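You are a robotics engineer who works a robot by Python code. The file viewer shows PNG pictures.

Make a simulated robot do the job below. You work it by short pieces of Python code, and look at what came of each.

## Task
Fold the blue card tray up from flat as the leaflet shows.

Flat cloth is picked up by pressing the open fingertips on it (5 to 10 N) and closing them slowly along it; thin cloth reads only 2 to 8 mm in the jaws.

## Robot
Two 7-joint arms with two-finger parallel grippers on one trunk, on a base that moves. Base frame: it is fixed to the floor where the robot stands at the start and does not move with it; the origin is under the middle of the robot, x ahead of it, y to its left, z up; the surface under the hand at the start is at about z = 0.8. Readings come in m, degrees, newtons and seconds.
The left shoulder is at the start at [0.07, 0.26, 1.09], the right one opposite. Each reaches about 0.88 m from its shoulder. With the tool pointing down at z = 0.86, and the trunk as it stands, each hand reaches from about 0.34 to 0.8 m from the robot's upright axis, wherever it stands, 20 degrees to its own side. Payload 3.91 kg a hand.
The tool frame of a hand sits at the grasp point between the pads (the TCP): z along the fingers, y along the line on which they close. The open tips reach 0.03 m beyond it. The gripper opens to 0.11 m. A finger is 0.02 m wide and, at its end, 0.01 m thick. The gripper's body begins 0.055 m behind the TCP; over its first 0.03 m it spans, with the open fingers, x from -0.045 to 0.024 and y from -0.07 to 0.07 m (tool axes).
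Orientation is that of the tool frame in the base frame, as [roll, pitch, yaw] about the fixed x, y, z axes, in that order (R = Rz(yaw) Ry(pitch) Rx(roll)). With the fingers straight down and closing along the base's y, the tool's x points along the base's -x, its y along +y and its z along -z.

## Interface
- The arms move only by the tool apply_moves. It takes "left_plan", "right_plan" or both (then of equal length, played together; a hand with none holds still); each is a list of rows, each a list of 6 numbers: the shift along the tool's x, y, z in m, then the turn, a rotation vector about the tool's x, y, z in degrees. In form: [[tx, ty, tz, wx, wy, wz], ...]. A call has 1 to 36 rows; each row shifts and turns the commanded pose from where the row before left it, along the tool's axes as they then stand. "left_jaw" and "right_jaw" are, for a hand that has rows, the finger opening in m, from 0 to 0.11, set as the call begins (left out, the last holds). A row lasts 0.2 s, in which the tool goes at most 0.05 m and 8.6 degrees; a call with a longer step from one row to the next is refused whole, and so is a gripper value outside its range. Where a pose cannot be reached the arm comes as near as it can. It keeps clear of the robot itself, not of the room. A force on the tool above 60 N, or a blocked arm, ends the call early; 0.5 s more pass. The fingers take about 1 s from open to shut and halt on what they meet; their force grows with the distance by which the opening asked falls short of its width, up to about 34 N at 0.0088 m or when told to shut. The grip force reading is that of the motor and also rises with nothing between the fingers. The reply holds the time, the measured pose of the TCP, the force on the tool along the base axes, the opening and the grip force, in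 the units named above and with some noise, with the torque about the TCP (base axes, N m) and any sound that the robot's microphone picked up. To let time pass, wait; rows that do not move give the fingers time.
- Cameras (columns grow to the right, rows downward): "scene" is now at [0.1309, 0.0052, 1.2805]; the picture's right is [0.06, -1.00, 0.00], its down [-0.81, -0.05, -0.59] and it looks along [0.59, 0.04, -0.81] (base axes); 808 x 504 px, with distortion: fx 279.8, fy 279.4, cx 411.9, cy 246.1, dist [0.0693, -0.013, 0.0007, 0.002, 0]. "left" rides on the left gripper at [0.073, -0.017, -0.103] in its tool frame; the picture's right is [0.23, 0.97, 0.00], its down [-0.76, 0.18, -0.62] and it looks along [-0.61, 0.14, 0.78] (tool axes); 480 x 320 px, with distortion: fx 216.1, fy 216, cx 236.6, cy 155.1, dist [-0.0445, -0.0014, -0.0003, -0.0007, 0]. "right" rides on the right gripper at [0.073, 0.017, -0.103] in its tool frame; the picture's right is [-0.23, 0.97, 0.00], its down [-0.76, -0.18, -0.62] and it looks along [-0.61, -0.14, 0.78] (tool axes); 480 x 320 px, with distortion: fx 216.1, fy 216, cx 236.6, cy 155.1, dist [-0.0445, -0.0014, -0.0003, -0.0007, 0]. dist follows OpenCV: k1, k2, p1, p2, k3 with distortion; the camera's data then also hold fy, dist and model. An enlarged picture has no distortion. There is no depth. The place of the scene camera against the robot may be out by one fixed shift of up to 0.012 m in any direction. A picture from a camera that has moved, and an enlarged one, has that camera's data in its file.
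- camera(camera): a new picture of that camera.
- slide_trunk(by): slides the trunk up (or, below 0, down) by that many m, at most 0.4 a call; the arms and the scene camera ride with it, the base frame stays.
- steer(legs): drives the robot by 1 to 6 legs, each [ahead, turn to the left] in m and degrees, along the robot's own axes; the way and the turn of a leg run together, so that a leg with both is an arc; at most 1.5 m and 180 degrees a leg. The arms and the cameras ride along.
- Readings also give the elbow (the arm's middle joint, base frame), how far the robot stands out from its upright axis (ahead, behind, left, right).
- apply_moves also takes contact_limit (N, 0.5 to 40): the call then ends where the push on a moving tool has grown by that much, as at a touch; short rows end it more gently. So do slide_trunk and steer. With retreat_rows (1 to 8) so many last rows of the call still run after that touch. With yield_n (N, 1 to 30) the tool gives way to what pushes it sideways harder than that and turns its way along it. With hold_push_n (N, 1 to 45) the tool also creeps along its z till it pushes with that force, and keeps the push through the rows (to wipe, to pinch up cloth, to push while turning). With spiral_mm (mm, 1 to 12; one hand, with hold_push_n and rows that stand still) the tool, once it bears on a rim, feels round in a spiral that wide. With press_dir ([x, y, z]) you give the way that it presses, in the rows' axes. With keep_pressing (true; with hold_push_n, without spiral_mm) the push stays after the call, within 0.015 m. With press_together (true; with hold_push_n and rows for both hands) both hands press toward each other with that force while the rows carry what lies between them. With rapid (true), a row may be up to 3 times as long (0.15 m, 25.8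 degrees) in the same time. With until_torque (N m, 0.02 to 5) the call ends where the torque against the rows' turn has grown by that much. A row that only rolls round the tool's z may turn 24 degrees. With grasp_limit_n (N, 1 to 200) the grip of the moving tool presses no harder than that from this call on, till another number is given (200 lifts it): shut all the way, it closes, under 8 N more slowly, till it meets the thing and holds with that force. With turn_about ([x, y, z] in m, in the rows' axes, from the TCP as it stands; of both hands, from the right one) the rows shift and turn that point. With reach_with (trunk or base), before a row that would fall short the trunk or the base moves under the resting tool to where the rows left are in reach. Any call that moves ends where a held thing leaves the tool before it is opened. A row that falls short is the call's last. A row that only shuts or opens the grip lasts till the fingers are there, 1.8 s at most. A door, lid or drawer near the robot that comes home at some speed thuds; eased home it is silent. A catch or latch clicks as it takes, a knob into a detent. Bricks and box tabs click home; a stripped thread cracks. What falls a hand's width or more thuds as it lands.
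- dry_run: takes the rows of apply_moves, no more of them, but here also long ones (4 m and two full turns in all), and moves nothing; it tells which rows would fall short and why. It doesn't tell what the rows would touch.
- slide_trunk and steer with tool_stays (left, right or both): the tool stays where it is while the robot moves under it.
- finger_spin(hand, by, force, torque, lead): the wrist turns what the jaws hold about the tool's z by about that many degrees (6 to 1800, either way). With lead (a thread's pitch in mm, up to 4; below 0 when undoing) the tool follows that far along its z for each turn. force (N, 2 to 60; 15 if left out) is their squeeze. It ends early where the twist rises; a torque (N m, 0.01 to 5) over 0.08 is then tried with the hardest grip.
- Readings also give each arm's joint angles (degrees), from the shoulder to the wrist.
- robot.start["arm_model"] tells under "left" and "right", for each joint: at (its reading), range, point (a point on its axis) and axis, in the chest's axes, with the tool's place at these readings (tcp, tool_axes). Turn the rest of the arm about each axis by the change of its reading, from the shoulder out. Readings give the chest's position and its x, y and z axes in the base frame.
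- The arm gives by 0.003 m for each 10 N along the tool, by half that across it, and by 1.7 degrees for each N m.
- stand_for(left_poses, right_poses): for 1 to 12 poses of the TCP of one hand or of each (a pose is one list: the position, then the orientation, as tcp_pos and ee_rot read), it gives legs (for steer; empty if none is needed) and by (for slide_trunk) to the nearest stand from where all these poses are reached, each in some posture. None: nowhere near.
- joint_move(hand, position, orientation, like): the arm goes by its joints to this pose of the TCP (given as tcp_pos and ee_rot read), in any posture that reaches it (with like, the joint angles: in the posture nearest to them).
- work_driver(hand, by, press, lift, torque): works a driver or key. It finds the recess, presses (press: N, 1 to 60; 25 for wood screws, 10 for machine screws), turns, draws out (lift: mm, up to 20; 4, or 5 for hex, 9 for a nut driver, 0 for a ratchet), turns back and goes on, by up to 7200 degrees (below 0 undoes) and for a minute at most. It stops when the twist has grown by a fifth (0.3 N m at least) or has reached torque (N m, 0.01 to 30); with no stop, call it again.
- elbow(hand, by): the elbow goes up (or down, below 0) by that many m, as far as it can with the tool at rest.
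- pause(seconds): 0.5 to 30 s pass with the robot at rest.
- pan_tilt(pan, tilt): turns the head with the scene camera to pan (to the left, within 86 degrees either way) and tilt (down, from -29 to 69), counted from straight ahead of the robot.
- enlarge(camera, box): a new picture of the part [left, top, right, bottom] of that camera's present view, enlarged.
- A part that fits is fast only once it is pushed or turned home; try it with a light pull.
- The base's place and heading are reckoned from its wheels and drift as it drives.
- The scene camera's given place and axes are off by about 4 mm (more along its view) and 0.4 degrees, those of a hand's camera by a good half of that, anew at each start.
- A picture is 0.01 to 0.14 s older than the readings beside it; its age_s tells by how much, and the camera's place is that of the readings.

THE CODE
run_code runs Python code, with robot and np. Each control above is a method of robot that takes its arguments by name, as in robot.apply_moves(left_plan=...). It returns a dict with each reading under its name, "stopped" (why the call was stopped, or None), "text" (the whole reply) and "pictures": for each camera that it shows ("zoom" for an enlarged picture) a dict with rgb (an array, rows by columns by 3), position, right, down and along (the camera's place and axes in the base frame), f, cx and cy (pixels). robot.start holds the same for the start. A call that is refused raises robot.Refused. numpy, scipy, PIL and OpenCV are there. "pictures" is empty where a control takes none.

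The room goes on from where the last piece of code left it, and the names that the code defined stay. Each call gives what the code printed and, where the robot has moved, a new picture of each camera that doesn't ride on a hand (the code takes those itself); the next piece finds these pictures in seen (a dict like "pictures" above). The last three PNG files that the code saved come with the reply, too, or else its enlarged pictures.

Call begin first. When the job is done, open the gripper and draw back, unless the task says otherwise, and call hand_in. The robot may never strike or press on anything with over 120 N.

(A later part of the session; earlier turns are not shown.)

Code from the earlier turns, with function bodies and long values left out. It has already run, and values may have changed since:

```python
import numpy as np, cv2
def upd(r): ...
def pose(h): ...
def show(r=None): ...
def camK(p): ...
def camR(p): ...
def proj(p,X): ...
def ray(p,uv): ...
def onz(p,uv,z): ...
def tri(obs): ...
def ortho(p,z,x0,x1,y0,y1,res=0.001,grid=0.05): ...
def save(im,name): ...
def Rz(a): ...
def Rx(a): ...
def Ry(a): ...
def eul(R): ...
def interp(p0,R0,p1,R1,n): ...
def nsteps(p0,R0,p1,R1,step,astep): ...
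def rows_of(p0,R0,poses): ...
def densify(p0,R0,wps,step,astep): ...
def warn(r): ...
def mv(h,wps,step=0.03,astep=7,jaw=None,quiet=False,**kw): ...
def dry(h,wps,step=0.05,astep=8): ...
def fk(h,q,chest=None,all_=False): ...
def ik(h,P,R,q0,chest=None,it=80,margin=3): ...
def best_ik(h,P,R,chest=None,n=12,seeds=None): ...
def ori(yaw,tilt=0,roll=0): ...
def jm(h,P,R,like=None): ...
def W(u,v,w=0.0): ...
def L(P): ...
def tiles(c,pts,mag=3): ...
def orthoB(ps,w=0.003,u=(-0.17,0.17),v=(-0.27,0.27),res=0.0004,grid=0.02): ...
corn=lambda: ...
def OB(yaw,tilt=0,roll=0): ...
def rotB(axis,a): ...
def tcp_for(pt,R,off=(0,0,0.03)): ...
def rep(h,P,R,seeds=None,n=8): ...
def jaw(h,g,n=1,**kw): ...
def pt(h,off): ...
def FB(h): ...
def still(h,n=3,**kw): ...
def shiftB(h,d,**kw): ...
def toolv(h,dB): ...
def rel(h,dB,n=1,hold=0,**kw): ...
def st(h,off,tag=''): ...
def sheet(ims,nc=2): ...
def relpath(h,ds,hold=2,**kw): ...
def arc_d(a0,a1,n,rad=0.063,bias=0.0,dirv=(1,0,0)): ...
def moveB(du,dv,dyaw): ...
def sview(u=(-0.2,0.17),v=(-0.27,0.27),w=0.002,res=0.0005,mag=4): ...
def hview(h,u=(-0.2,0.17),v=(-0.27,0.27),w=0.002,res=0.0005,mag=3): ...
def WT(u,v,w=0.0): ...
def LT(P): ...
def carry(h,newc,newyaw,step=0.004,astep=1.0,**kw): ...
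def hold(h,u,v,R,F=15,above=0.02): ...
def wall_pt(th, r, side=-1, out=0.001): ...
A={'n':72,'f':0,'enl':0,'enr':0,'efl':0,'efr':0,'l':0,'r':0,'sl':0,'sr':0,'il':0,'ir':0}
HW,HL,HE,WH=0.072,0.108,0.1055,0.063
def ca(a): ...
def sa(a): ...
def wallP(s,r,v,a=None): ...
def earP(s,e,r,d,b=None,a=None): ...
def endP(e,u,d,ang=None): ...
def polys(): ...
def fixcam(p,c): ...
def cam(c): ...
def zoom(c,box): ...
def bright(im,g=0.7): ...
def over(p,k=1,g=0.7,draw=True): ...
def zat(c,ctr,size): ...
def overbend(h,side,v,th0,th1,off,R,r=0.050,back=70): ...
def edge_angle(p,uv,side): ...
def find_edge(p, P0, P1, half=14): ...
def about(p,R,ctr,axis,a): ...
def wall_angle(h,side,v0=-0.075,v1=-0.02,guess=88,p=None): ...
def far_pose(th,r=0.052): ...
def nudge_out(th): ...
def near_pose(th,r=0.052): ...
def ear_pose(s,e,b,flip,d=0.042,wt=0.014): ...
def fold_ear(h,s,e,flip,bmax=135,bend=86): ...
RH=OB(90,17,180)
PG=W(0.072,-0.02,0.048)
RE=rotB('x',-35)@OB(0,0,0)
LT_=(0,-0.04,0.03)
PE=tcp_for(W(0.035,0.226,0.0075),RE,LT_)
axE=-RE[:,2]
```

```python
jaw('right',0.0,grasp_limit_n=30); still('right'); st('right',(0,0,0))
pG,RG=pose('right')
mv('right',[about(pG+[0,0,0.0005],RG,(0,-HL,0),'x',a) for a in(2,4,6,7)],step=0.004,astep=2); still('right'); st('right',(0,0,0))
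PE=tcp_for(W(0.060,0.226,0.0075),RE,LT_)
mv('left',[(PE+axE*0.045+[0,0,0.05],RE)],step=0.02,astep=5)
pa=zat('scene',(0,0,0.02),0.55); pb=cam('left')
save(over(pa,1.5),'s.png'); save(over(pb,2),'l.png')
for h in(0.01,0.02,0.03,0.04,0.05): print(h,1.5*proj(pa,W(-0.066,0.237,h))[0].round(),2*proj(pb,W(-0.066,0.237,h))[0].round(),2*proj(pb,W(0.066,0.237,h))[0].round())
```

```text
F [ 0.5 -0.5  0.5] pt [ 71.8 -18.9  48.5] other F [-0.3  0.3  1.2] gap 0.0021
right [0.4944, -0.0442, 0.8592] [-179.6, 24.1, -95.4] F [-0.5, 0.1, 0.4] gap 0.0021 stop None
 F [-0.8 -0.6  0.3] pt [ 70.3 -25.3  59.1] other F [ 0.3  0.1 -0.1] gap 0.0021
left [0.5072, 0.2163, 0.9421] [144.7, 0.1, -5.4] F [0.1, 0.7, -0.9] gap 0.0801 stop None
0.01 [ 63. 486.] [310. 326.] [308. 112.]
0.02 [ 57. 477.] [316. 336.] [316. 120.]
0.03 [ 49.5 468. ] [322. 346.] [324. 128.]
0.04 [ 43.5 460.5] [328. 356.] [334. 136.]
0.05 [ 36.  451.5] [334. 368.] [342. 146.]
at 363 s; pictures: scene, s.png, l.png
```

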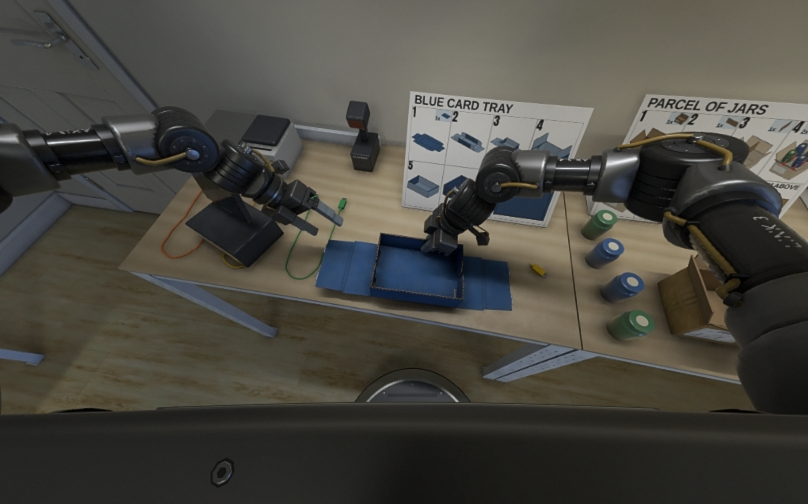

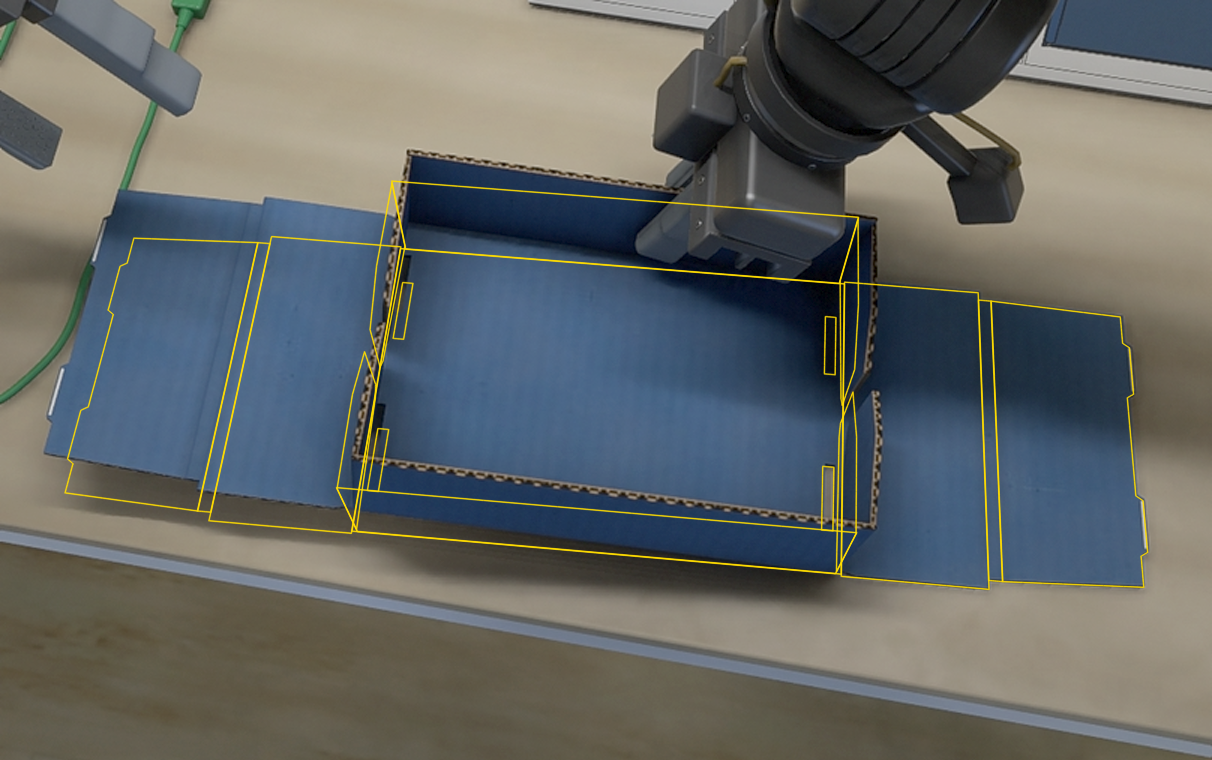

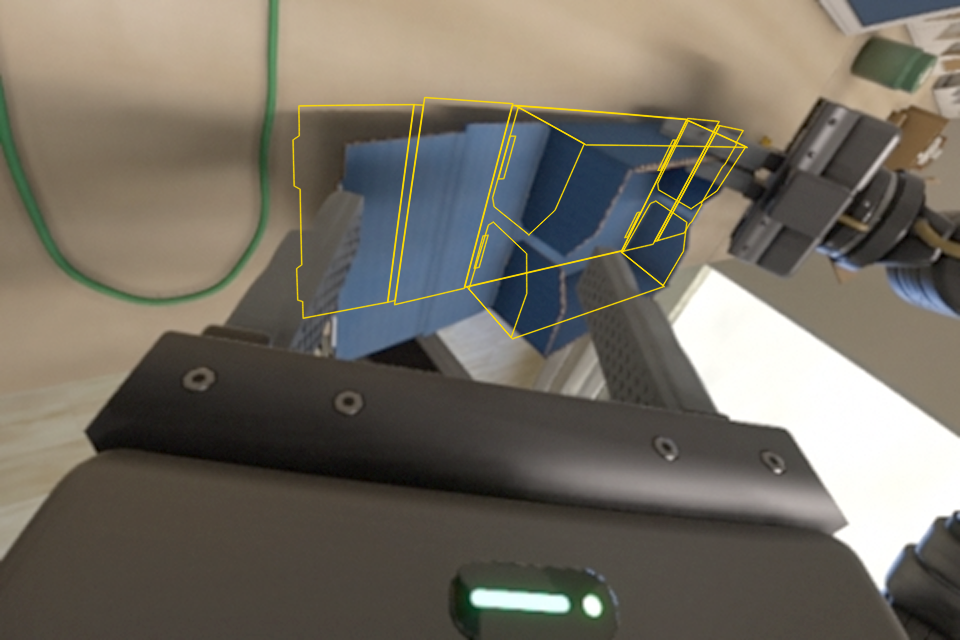

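```python
mv('left',[(PE+axE*0.055,RE),(PE+[0,0,0.001],RE)],step=0.005,contact_limit=3)
still('left'); st('left',LT_)
mv('right',[about(pG,RG,(0,-HL,0),'x',a) for a in(6,4,2,0)],step=0.004,astep=1.5); still('right'); st('right',(0,0,0))
still('right',5,hold_push_n=8,keep_pressing=True,press_dir=toolv('right',(0,0,-1))); st('right',(0,0,0))
A['l']=8
save(over(zat('scene',(0,0,0.02),0.55),1.5),'s.png'); save(over(cam('left'),2),'l.png')
```

```text
left [0.5041, 0.1891, 0.8569] [145.3, 0.1, -5.2] F [-1.1, 0.2, -0.7] gap 0.0801 stop None
 F [ 0.2  0.3 -0.3] pt [ 59.1 223.6   9.6] other F [0.4 0.5 0.8] gap 0.0801
right [0.4982, -0.0378, 0.8502] [179.8, 17.2, -95.6] F [-1.0, -0.4, 0.7] gap 0.0021 stop None
 F [ 0.2 -0.6  0. ] pt [ 73.6 -18.9  50.3] other F [-0.1  0.6 -0.9] gap 0.0021
 F [-0.4 -3.5  5.6] pt [ 72.4 -19.9  48. ] other F [-0.1  2.1  0.2] gap 0.0021
at 372 s; pictures: scene, s.png, l.png
```

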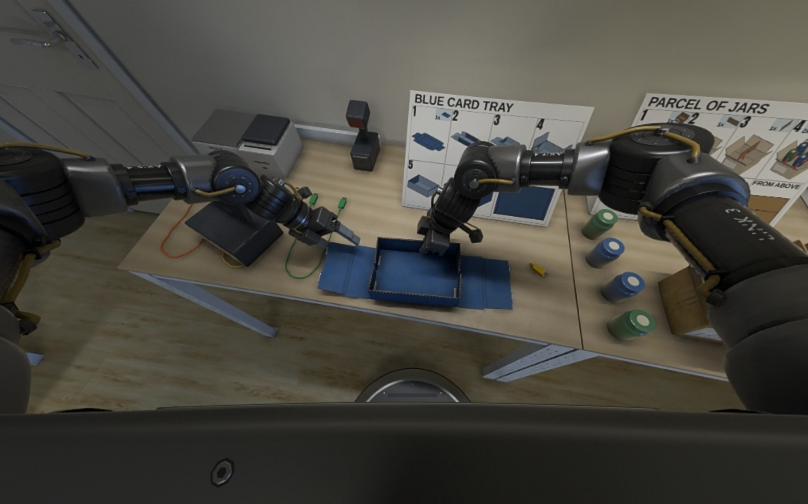

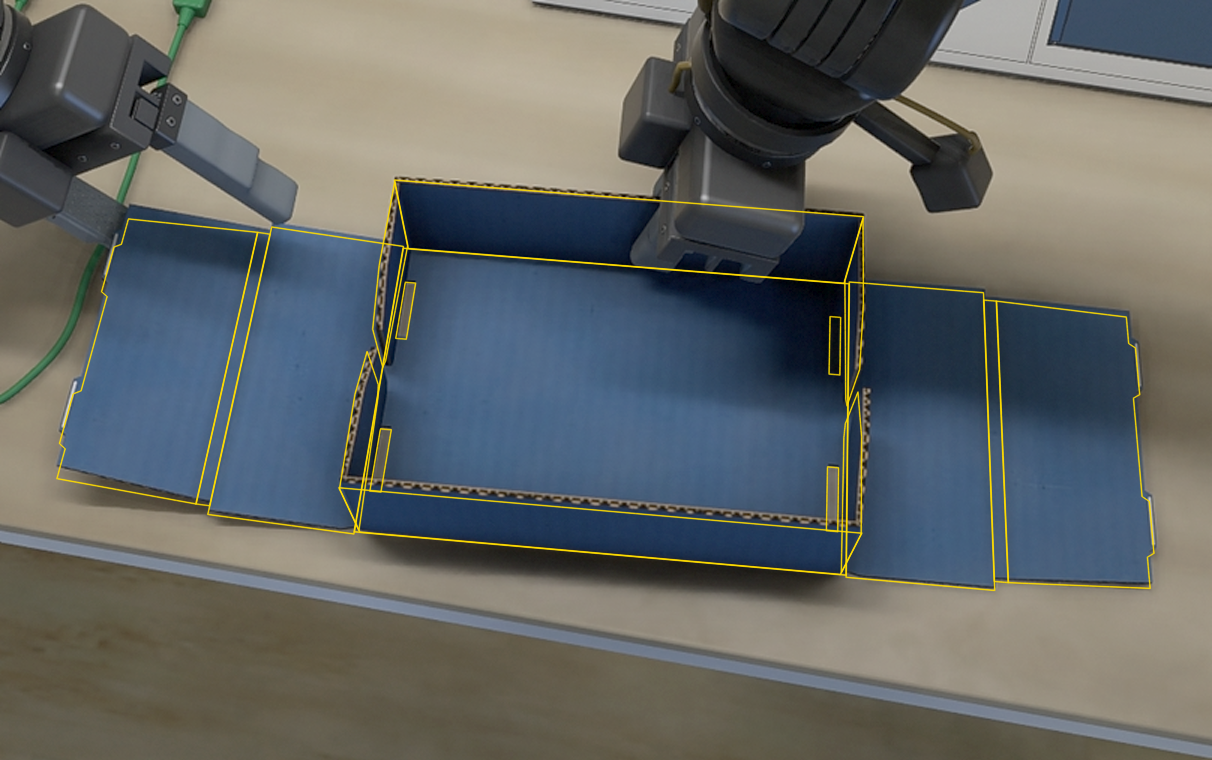

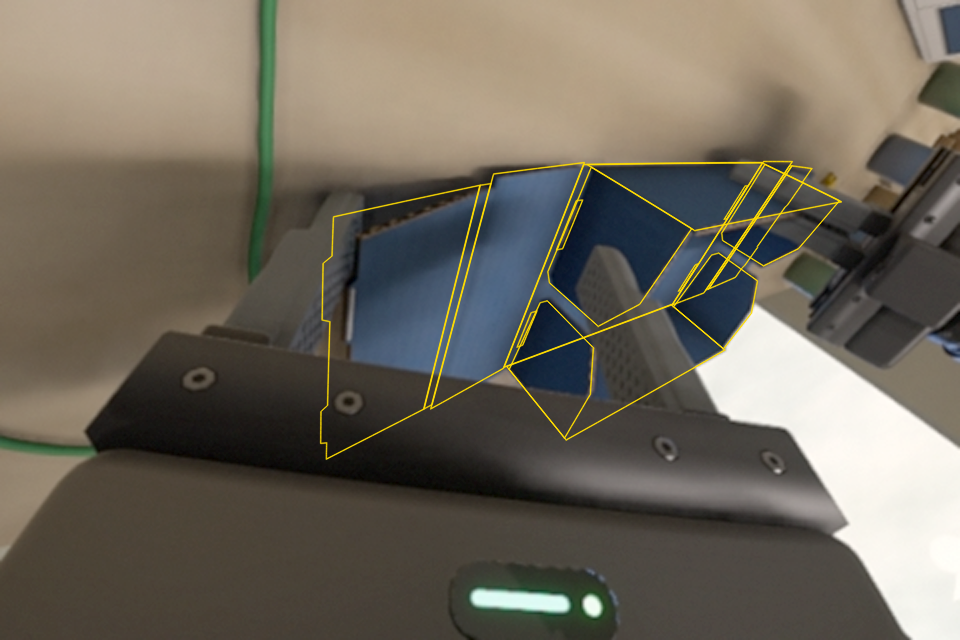

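```python
ims=[]
for a0,a1 in((12,25),(25,40),(40,55)):
    relpath('left',arc_d(a0,a1,6,rad=0.130,bias=0.001,dirv=(0,-1,0)),hold=3); st('left',LT_,'arc %d'%a1)
    A['l']=a1-3; A['sl']=A['il']=3
    ims+=[over(cam('left'),1.5)]
ims.append(cv2.resize(over(zat('scene',(0,0.08,0.05),0.4)),(720,480)))
save(sheet(ims),'l.png')
```

```text
arc 25 F [-0.3  0.8  0.1] pt [ 58.6 215.8  37.1] other F [ 1.2 -0.2  5.3] gap 0.0804
arc 40 F [-0.3  0.4  0. ] pt [ 58.1 195.7  65.1] other F [ 1.7 -0.6  7. ] gap 0.0803
arc 55 F [-0.3  0.5 -0.7] pt [ 59.8 170.8  87.9] other F [ 0.4 -3.3  7.5] gap 0.0804
at 378 s; pictures: scene, l.png
```

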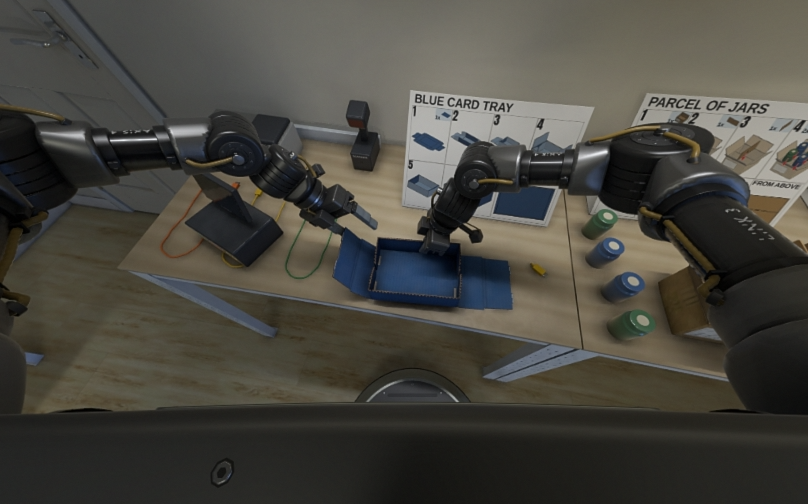

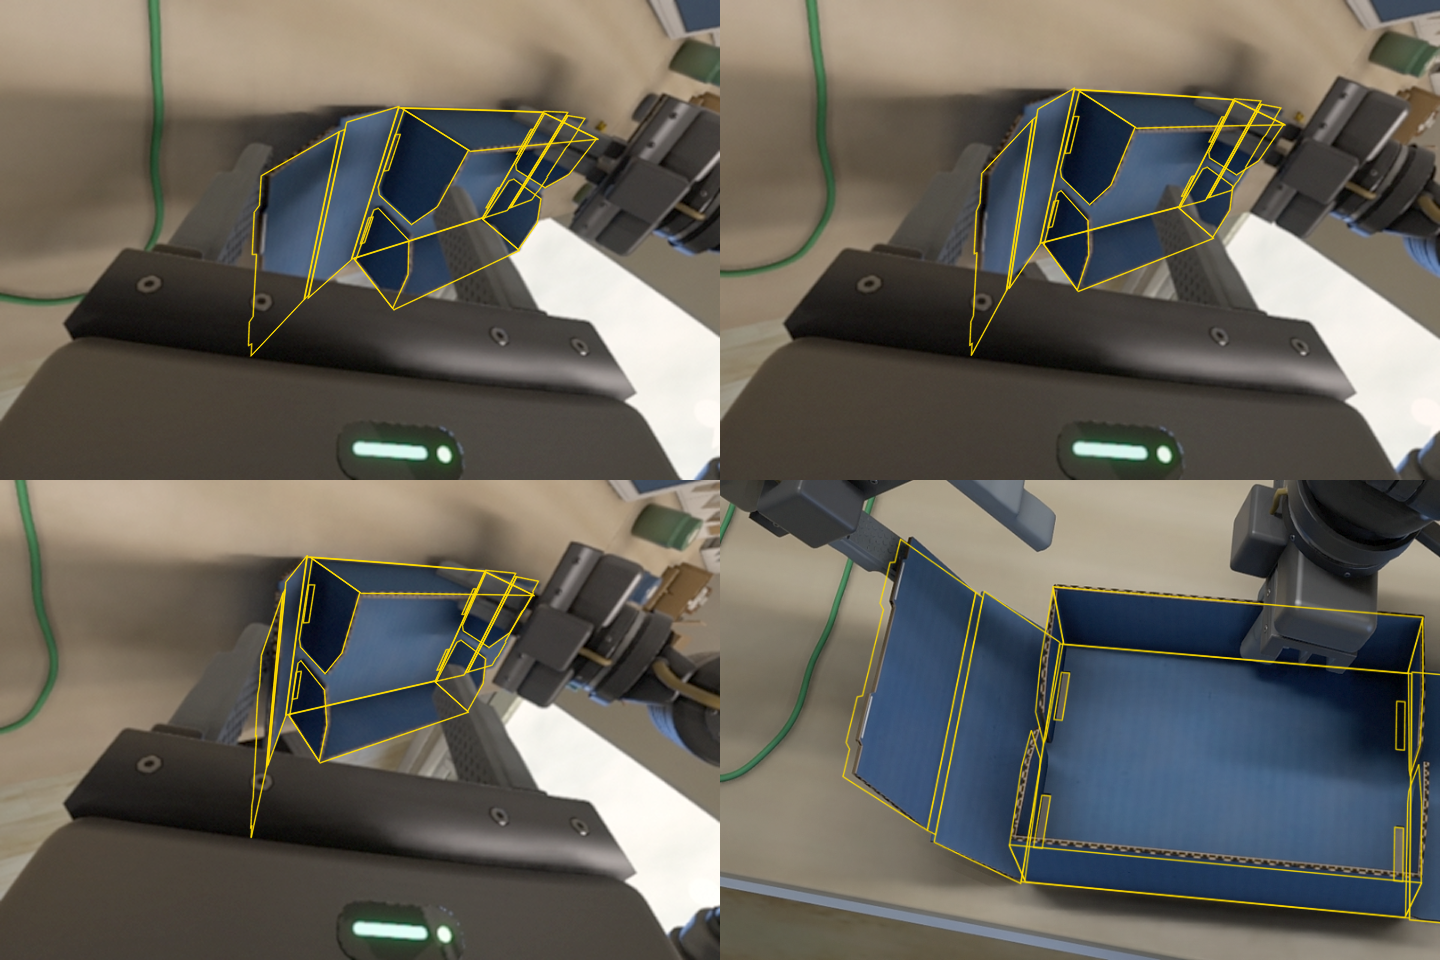

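```python
def end_pt(e,th,r,u,out=0.0015): return W(u,e*(HL+r*ca(th)+out*sa(th)),0.001+r*sa(th)-out*ca(th))
wps=[(tcp_for(end_pt(1,th,r,0.055),RE,LT_),RE) for th,r in((60,.098),(66,.084),(72,.068),(78,.056),(84,.054))]
mv('left',wps,step=0.008); still('left'); st('left',LT_)
rel('left',(0,-0.009,0),n=9,contact_limit=2.5); still('left',5); st('left',LT_)
A['l']=90;A['sl']=A['il']=0
save(over(zat('scene',(0,0.0,0.04),0.5),1.5),'s.png'); save(over(cam('left'),2),'l.png')
```

```text
left [0.4903, 0.0804, 0.911] [145.7, 0.2, -5.1] F [-4.4, 4.0, 19.5] gap 0.079 stop None
 F [ 0.9  2.3 -0.2] pt [ 55.7 114.9  54.1] other F [ 0.8 -0.6  6.6] gap 0.0807
 F [-0.7  1.2  0.8] pt [ 54.5 109.9  55.4] other F [ 0.5 -4.1  5.7] gap 0.0806
at 384 s; pictures: scene, s.png, l.png
```

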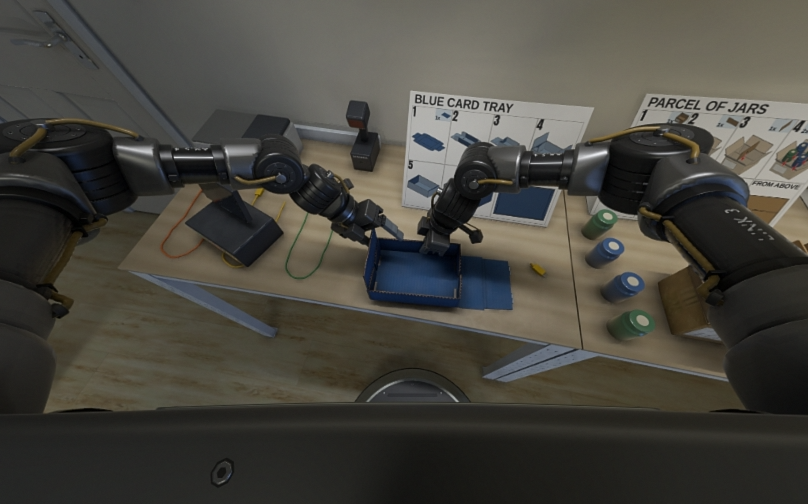

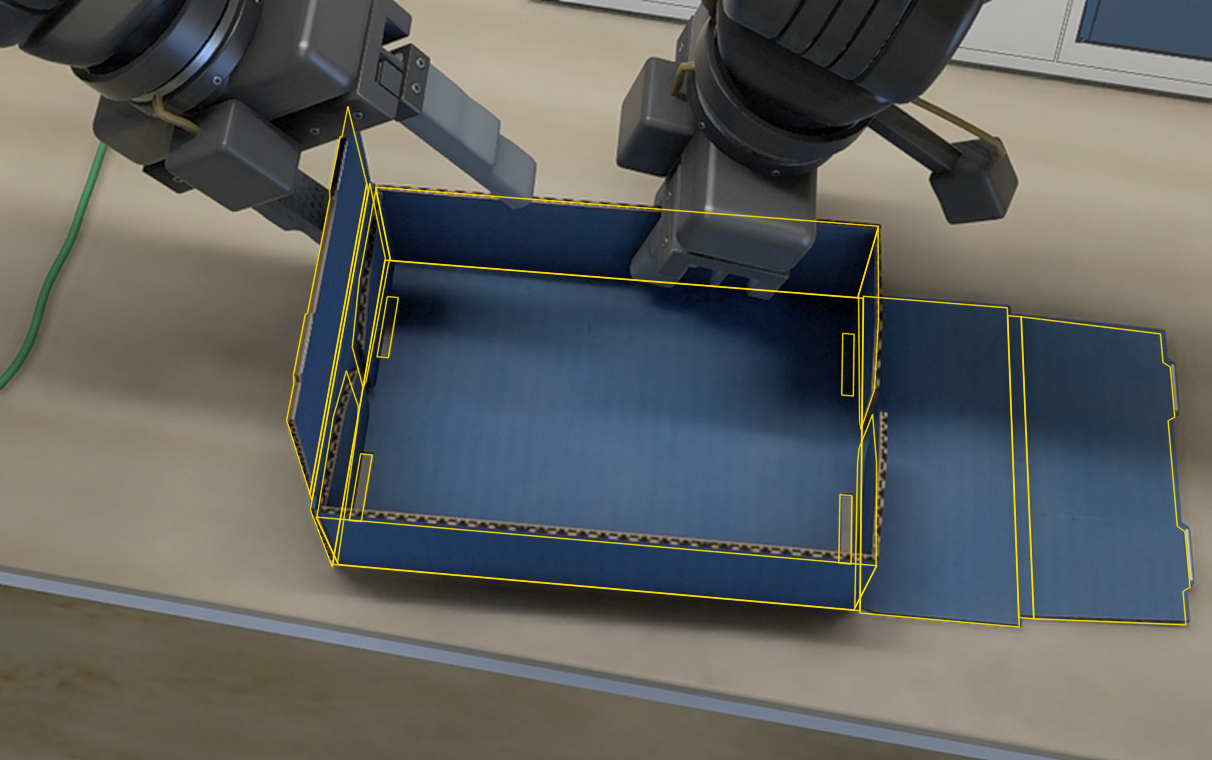

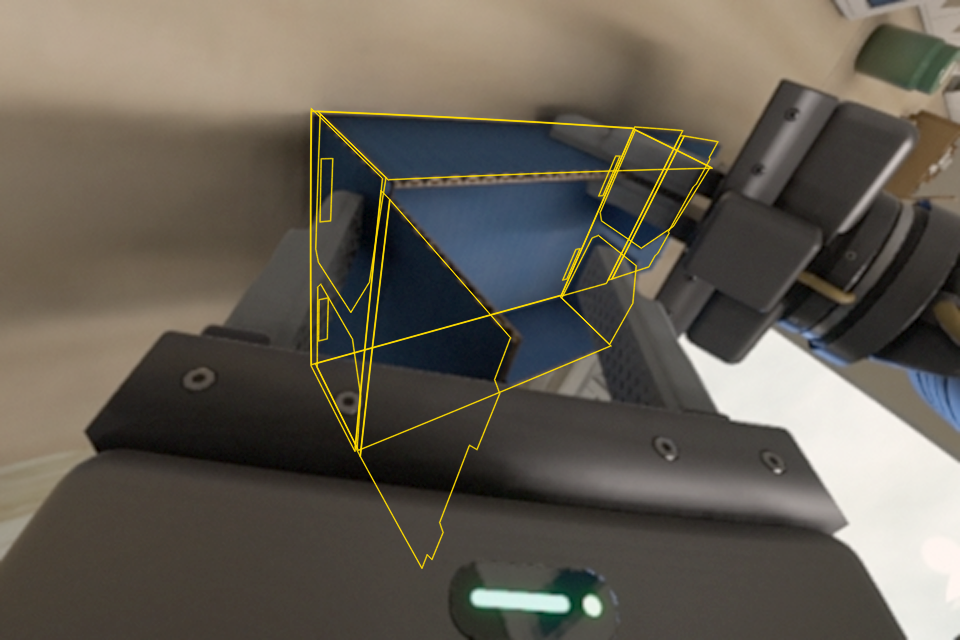

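```python
upd(robot.pause(seconds=8)); st('left',LT_)
rel('left',(0,0.05,0.0),n=8,hold=2)
rel('left',(0,0.04,0.07),n=6,hold=2); st('left',LT_)
A['l']=62
pa=zat('scene',(0,0.0,0.04),0.5)
save(over(pa,1.5),'s.png'); save(over(cam('left'),2),'l.png')
```

```text
F [0.5 2.1 0.4] pt [ 54.4 109.7  55.2] other F [-0.2 -3.1  7.5] gap 0.0806
 F [0.2 0.2 1. ] pt [ 55.4 199.7 124.7] other F [0.8 1.7 6.4] gap 0.0803
at 396 s; pictures: scene, s.png, l.png
```

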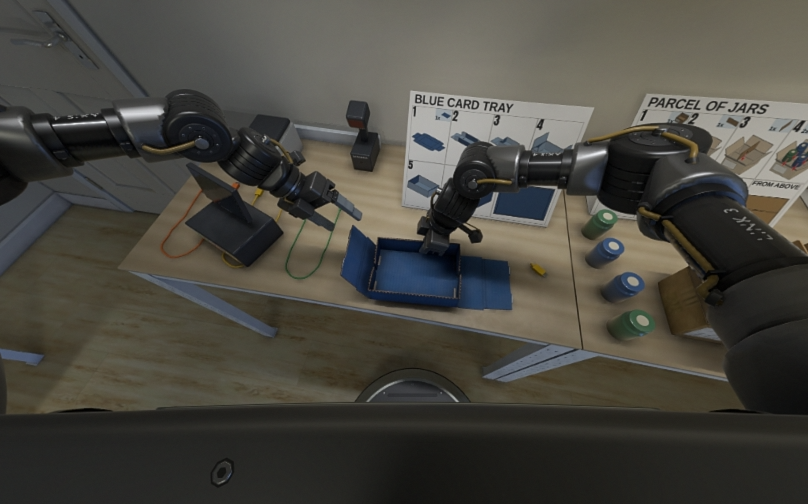

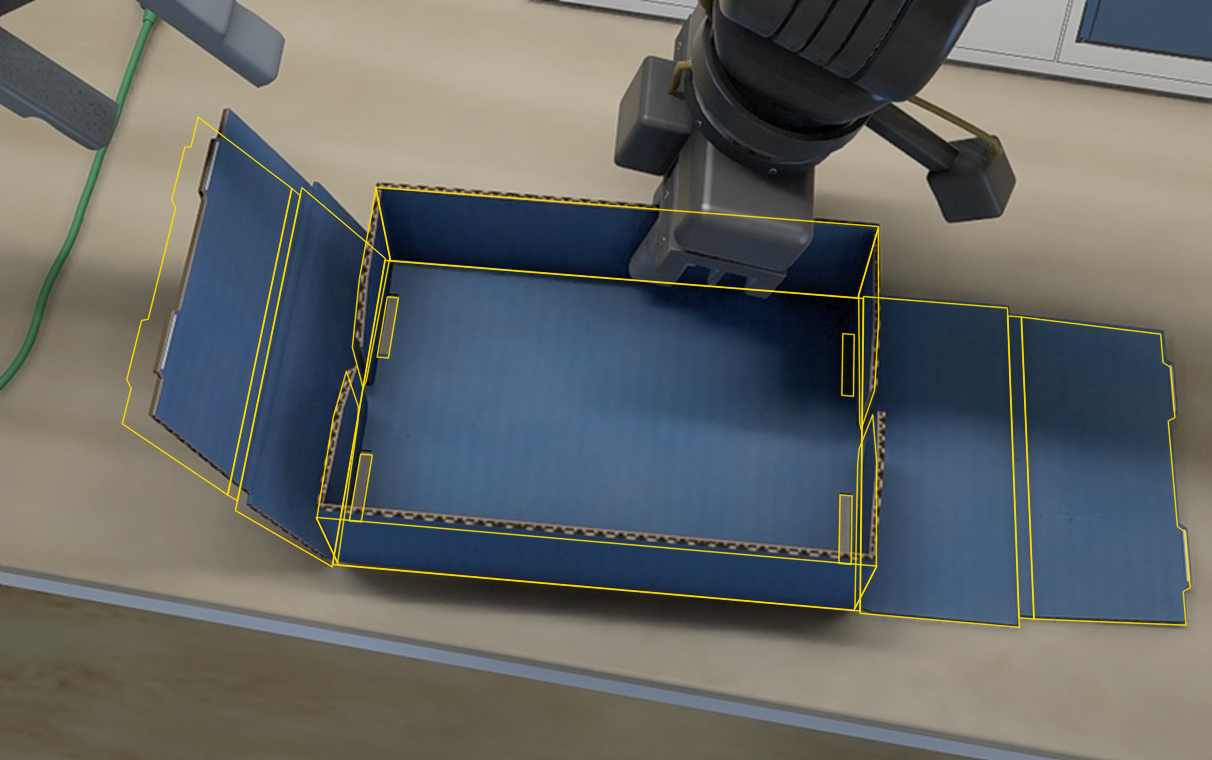

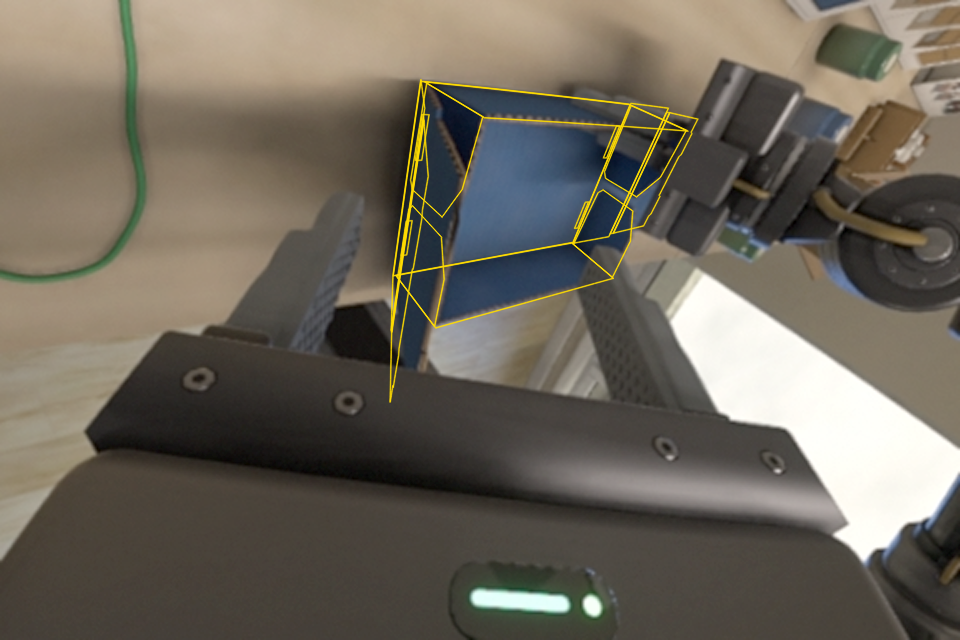

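```python
A['l']=67; moveB(0.0005,-0.001,0)
jaw('right',0.03,grasp_limit_n=200); shiftB('right',(0,0,0.065)); 
RE2=rotB('x',35)@OB(0,0,0); RT_=(0,0.04,0.03)
PE2=tcp_for(W(0.060,-0.226,0.0085),RE2,RT_); axE2=-RE2[:,2]
mv('right',[(W(0.06,-0.12,0.15),OB(-45)),(W(0.06,-0.2,0.16),rotB('x',20)@OB(0))],jaw=0.08)
mv('right',[(PE2+axE2*0.045+[0,0,0.05],RE2)],step=0.02,astep=5)
RG2=OB(-90,15,0); PG2=W(0.072,0.02,0.048)
mv('left',[(W(0.06,0.19,0.20),OB(0)),(W(0.07,0.04,0.20),OB(-70,10,0)),(PG2+[0,0,0.065],RG2)],jaw=0.035)
show()
mv('left',[(PG2,RG2)],step=0.01,contact_limit=4)
save(over(zat('scene',(0,0.0,0.04),0.5),1.5),'s.png'); save(over(cam('left'),2),'l.png')
```

```text
right [0.4974, -0.0383, 0.9106] [179.6, 17.0, -95.6] F [0.0, -0.3, -0.3] gap 0.0298 stop None
right [0.4673, -0.2195, 0.9595] [-159.9, -0.4, -5.2] F [0.3, 0.1, 0.8] gap 0.0794 stop None
right [0.4682, -0.2535, 0.9422] [-144.9, 0.2, -4.9] F [0.2, -0.2, -0.4] gap 0.0794 stop None
left [0.499, 0.0006, 0.9125] [-180.0, -14.9, -95.0] F [0.4, 0.6, -0.4] gap 0.0346 stop None
t 406.9 stopped None
  left [0.499, 0.0006, 0.9125] [-180.0, -14.9, -95.0] F [0.4, 0.6, -0.4] gap 0.0346 gf 0.1 j [90.4, 5.6, -118.0, 90.0, -47.4, 3.1, -100.2]
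  right [0.4683, -0.2533, 0.942] [-145.0, 0.2, -5.1] F [0.2, 0.7, 0.4] gap 0.0794 gf 0.1 j [82.3, 56.8, -106.8, 109.6, -40.5, 8.5, -34.4]
left [0.5018, -0.0, 0.8485] [-180.0, -14.8, -95.1] F [-0.6, -0.3, 0.0] gap 0.0346 stop None
at 410 s; pictures: scene, s.png, l.png
```

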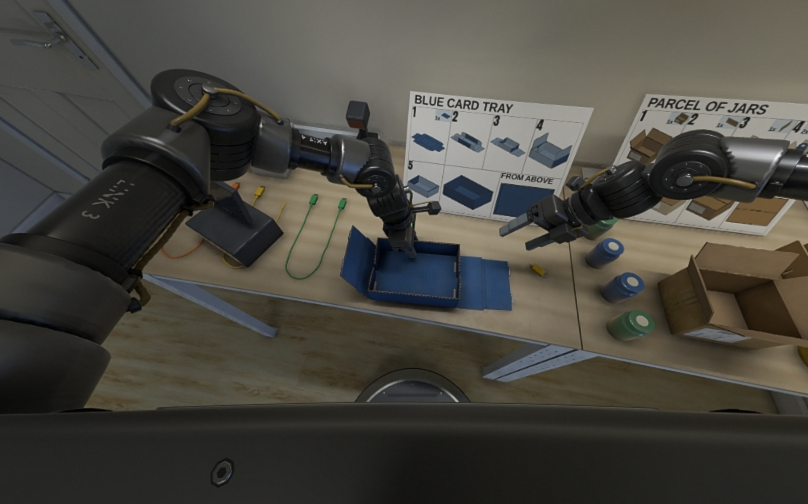

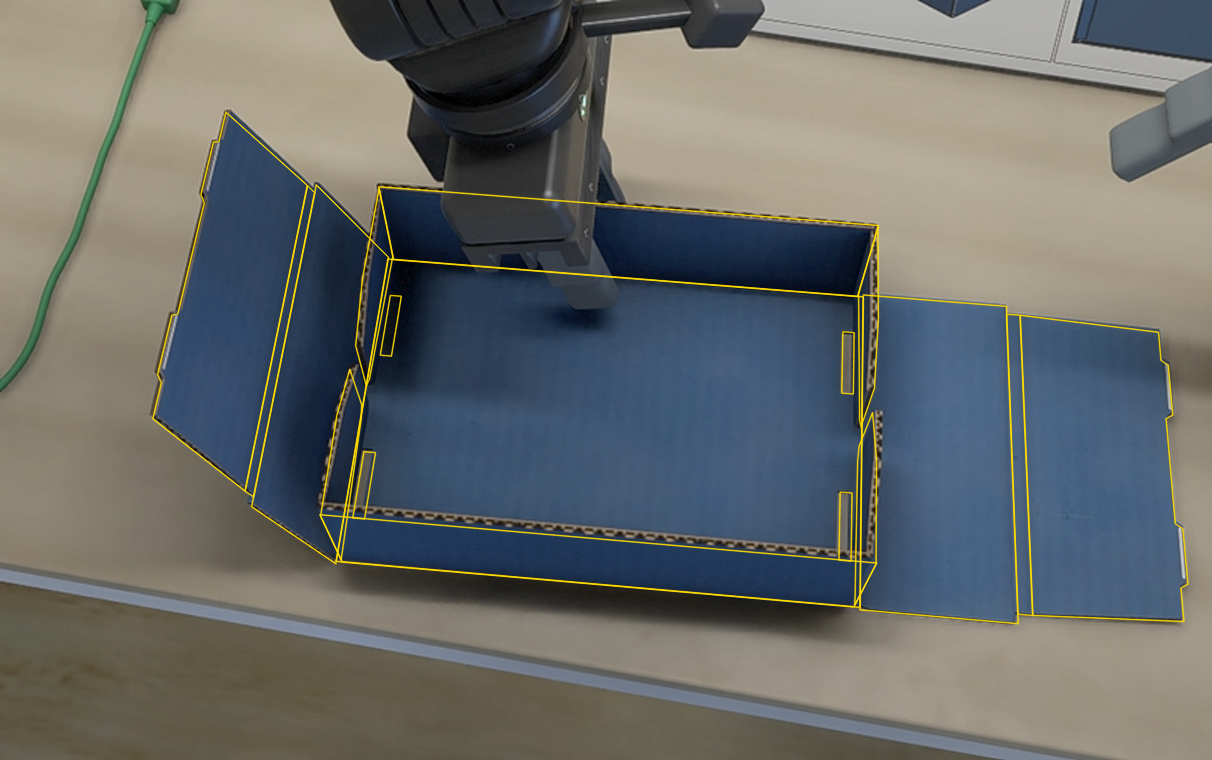

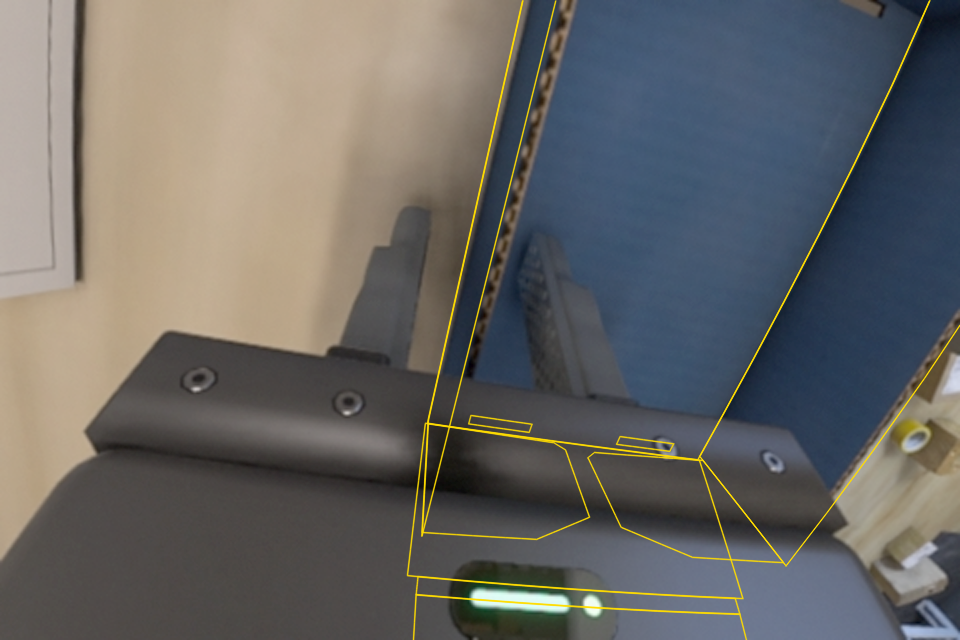

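```python
jaw('left',0.0,grasp_limit_n=30); still('left'); st('left',(0,0,0))
pG,RG=pose('left')
mv('left',[about(pG+[0,0,0.0005],RG,(0,HL,0),'x',-a) for a in(2,4,6,7)],step=0.004,astep=2); still('left'); st('left',(0,0,0))
pa=zat('scene',(0,0,0.02),0.55); pb=cam('right')
save(over(pa,1.5),'s.png'); save(over(pb,2),'r.png')
for h in(0.02,0.03,0.04,0.05): print(h,1.5*proj(pa,W(-0.066,-0.237,h))[0].round(),2*proj(pb,W(0.066,-0.237,h))[0].round())
```

```text
F [-0.2 -0.2 -0.4] pt [74.1 19.5 49.3] other F [ 0.5 -0.4 -0.1] gap 0.0018
left [0.5024, 0.0071, 0.8586] [-180.0, -21.7, -95.1] F [-0.3, 0.4, -0.8] gap 0.0018 stop None
 F [0.4 0.4 0.4] pt [73.3 27.4 58.7] other F [ 0.1 -0.1  0. ] gap 0.0018
0.02 [1158.  576.] [626. 120.]
0.03 [1165.5  568.5] [618. 130.]
0.04 [1173.  561.] [610. 138.]
0.05 [1180.5  552. ] [600. 148.]
at 414 s; pictures: scene, s.png, r.png
```

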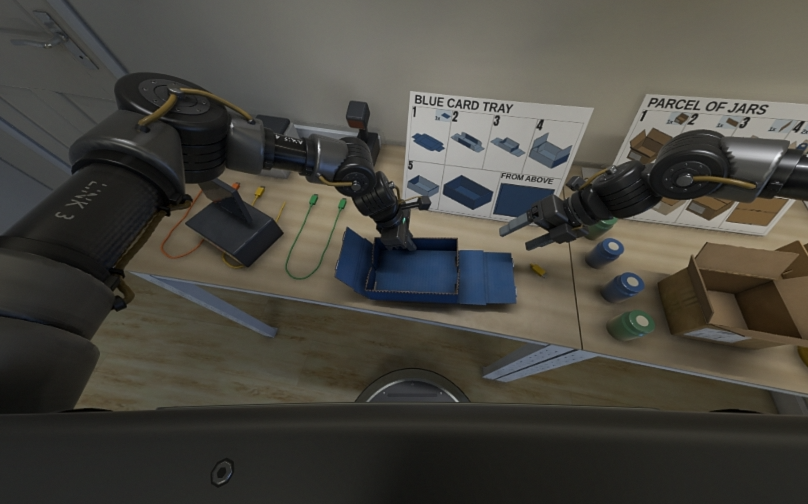

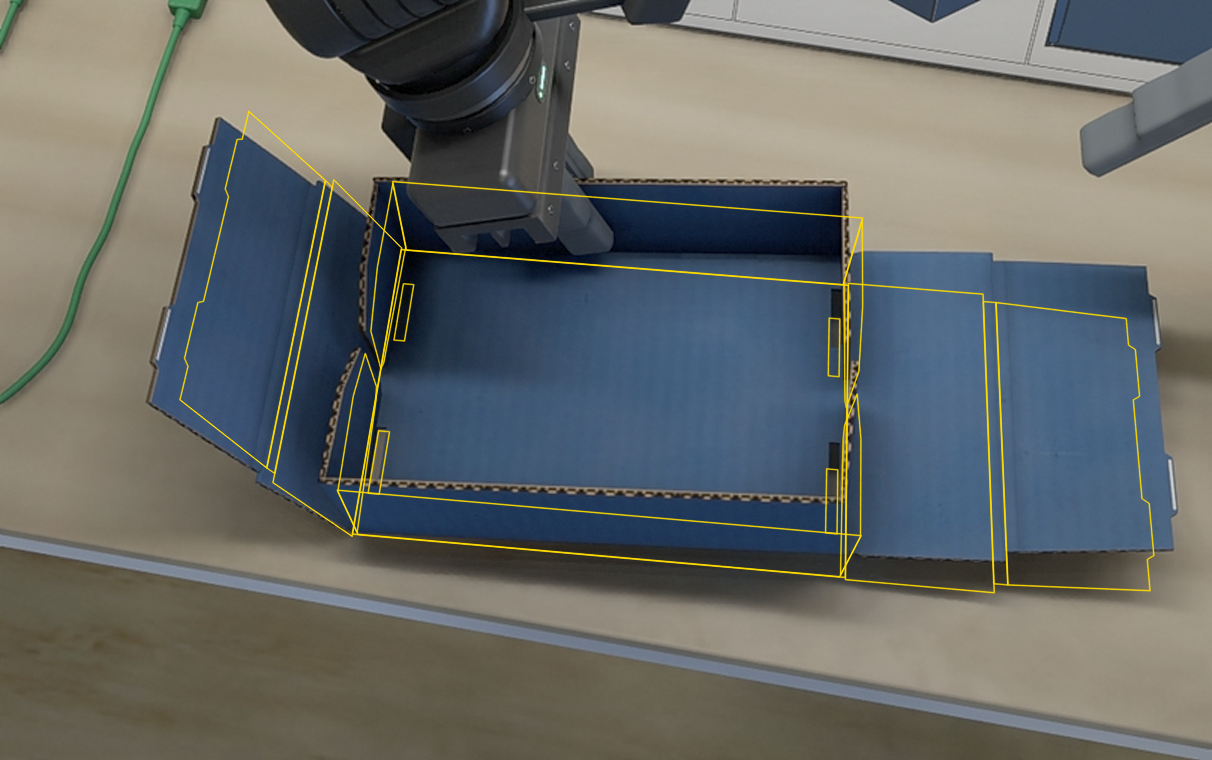

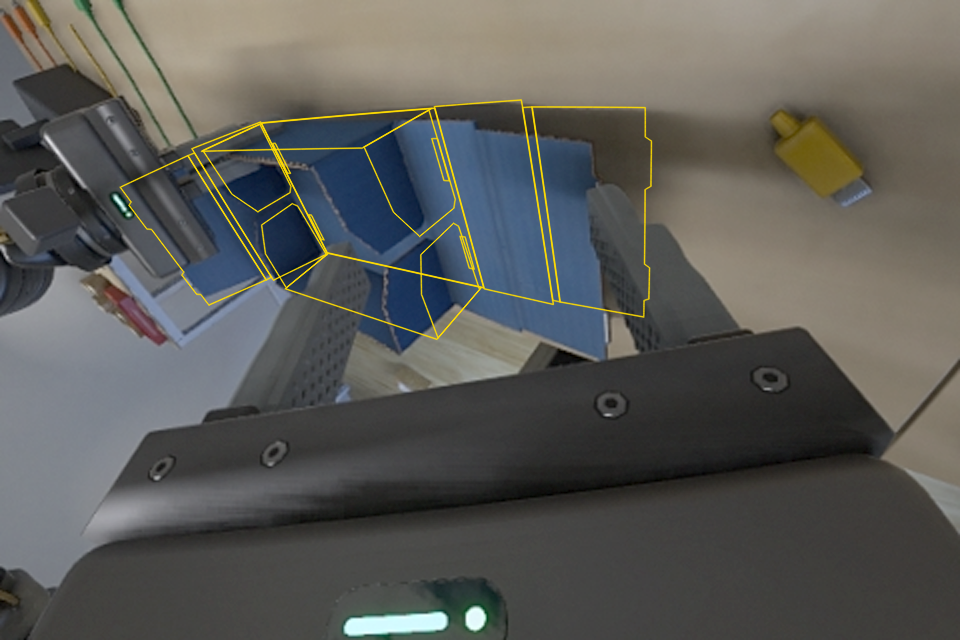

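```python
PE2=tcp_for(W(0.062,-0.226,0.0085),RE2,RT_)
mv('right',[(PE2+axE2*0.055,RE2),(PE2,RE2)],step=0.005,contact_limit=3)
still('right'); st('right',RT_)
mv('left',[about(pG,RG,(0,HL,0),'x',-a) for a in(6,4,2,0)],step=0.004,astep=1.5); still('left'); st('left',(0,0,0))
still('left',5,hold_push_n=8,keep_pressing=True,press_dir=toolv('left',(0,0,-1))); st('left',(0,0,0))
A['r']=9;A['sr']=A['ir']=2
ims=[over(cam('right'),1.5)]
for a0,a1 in((12,33),(33,55)):
    relpath('right',arc_d(a0,a1,9,rad=0.130,bias=0.0015,dirv=(0,1,0)),hold=3); st('right',RT_,'arc %d'%a1)
    A['r']=a1-3; A['sr']=A['ir']=3
    ims+=[over(cam('right'),1.5)]
ims.append(cv2.resize(over(zat('scene',(0,-0.08,0.05),0.4)),(720,480)))
save(sheet(ims),'l.png')
```

```text
right [0.4685, -0.2278, 0.8564] [-145.0, 0.2, -5.1] F [0.9, -0.3, 0.0] gap 0.0794 stop None
 F [-0.   0.2  0.3] pt [  60.2 -225.4    8.6] other F [-0.3 -0.8  0.1] gap 0.0794
left [0.5035, -0.001, 0.8506] [179.9, -15.3, -94.9] F [-0.8, 1.1, 0.0] gap 0.0018 stop None
 F [0.3 1.  0.5] pt [75.2 19.1 50.8] other F [-0.6  0.6 -0.7] gap 0.0018
 F [ 0.7 -1.4  5.9] pt [74.9 20.  47.6] other F [-0.2 -1.  -0.1] gap 0.0018
arc 33 F [-0.4 -1.3  0.1] pt [  60.6 -205.9   52.2] other F [0.4 1.4 8.3] gap 0.0793
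arc 55 F [-0.4 -1.4 -0.5] pt [  59.7 -170.6   89. ] other F [ 0.7 -0.1  6. ] gap 0.0793
at 428 s; pictures: scene, l.png
```

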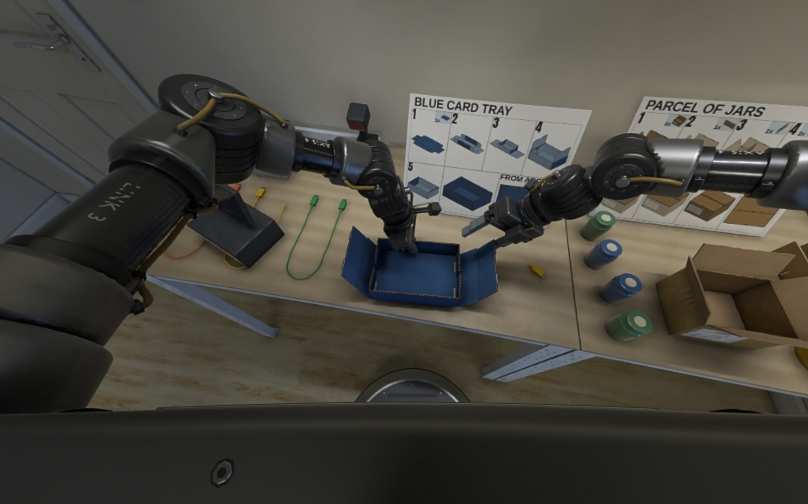

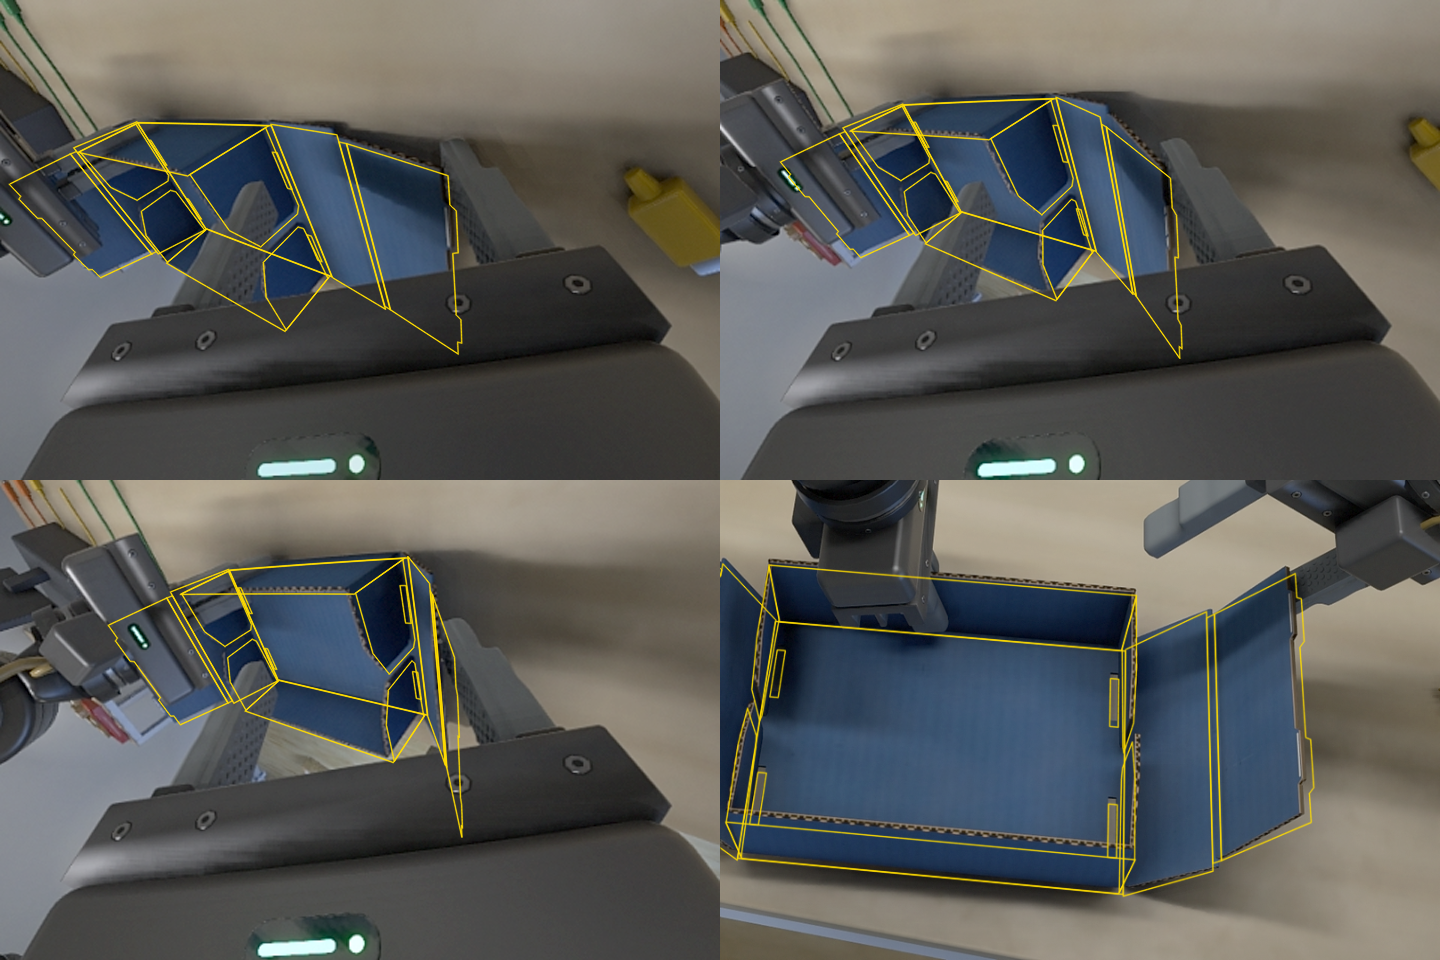

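```python
moveB(0.0015,0,0)
wps=[(tcp_for(end_pt(-1,th,r,0.055),RE2,RT_),RE2) for th,r in((60,.102),(66,.094),(72,.086),(78,.081),(84,.08))]
mv('right',wps,step=0.008); still('right'); st('right',RT_)
rel('right',(0,0.009,0),n=9,contact_limit=2.5); still('right',5); st('right',RT_)
A['r']=90;A['sr']=A['ir']=0
upd(robot.pause(seconds=8)); st('right',RT_)
save(over(zat('scene',(0,0.0,0.04),0.5),1.5),'s0.png')
rel('right',(0,-0.05,0.0),n=8,hold=2)
rel('right',(0,-0.04,0.06),n=6,hold=2); st('right',RT_)
A['r']=67
jaw('left',0.03,grasp_limit_n=200); shiftB('left',(0,0,0.07))
mv('left',[(W(0.0,0.03,0.20),OB(-90,15,0))])
save(over(zat('scene',(0,0.0,0.04),0.5),1.5),'s.png'); save(over(cam('left'),2),'l.png')
```

```text
right [0.4756, -0.1208, 0.9287] [-145.2, 0.2, -5.1] F [0.7, -1.2, 0.8] gap 0.0793 stop None
 F [ 1.7 -0.7  0.3] pt [  56.3 -118.3   81.1] other F [-1.1  3.5  9.1] gap 0.0793
 F [ 0.4 -0.8 -0.4] pt [  56.2 -110.9   81.1] other F [ 0.6 -0.2  5.5] gap 0.0793
 F [ 0.1 -1.2 -0.5] pt [  56.2 -110.9   80.9] other F [1.1 0.5 6.5] gap 0.0796
 F [ 0.  -0.2 -1. ] pt [  56.4 -198.9  138.7] other F [-0.4  2.7  8.7] gap 0.0796
left [0.5016, -0.0002, 0.9142] [180.0, -15.2, -95.2] F [0.1, 0.1, -0.1] gap 0.0302 stop None
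left [0.4345, 0.0132, 0.9998] [-179.9, -15.2, -95.2] F [-0.4, 0.4, 0.0] gap 0.0302 stop None
at 450 s; pictures: scene, s0.png, s.png, l.png
```

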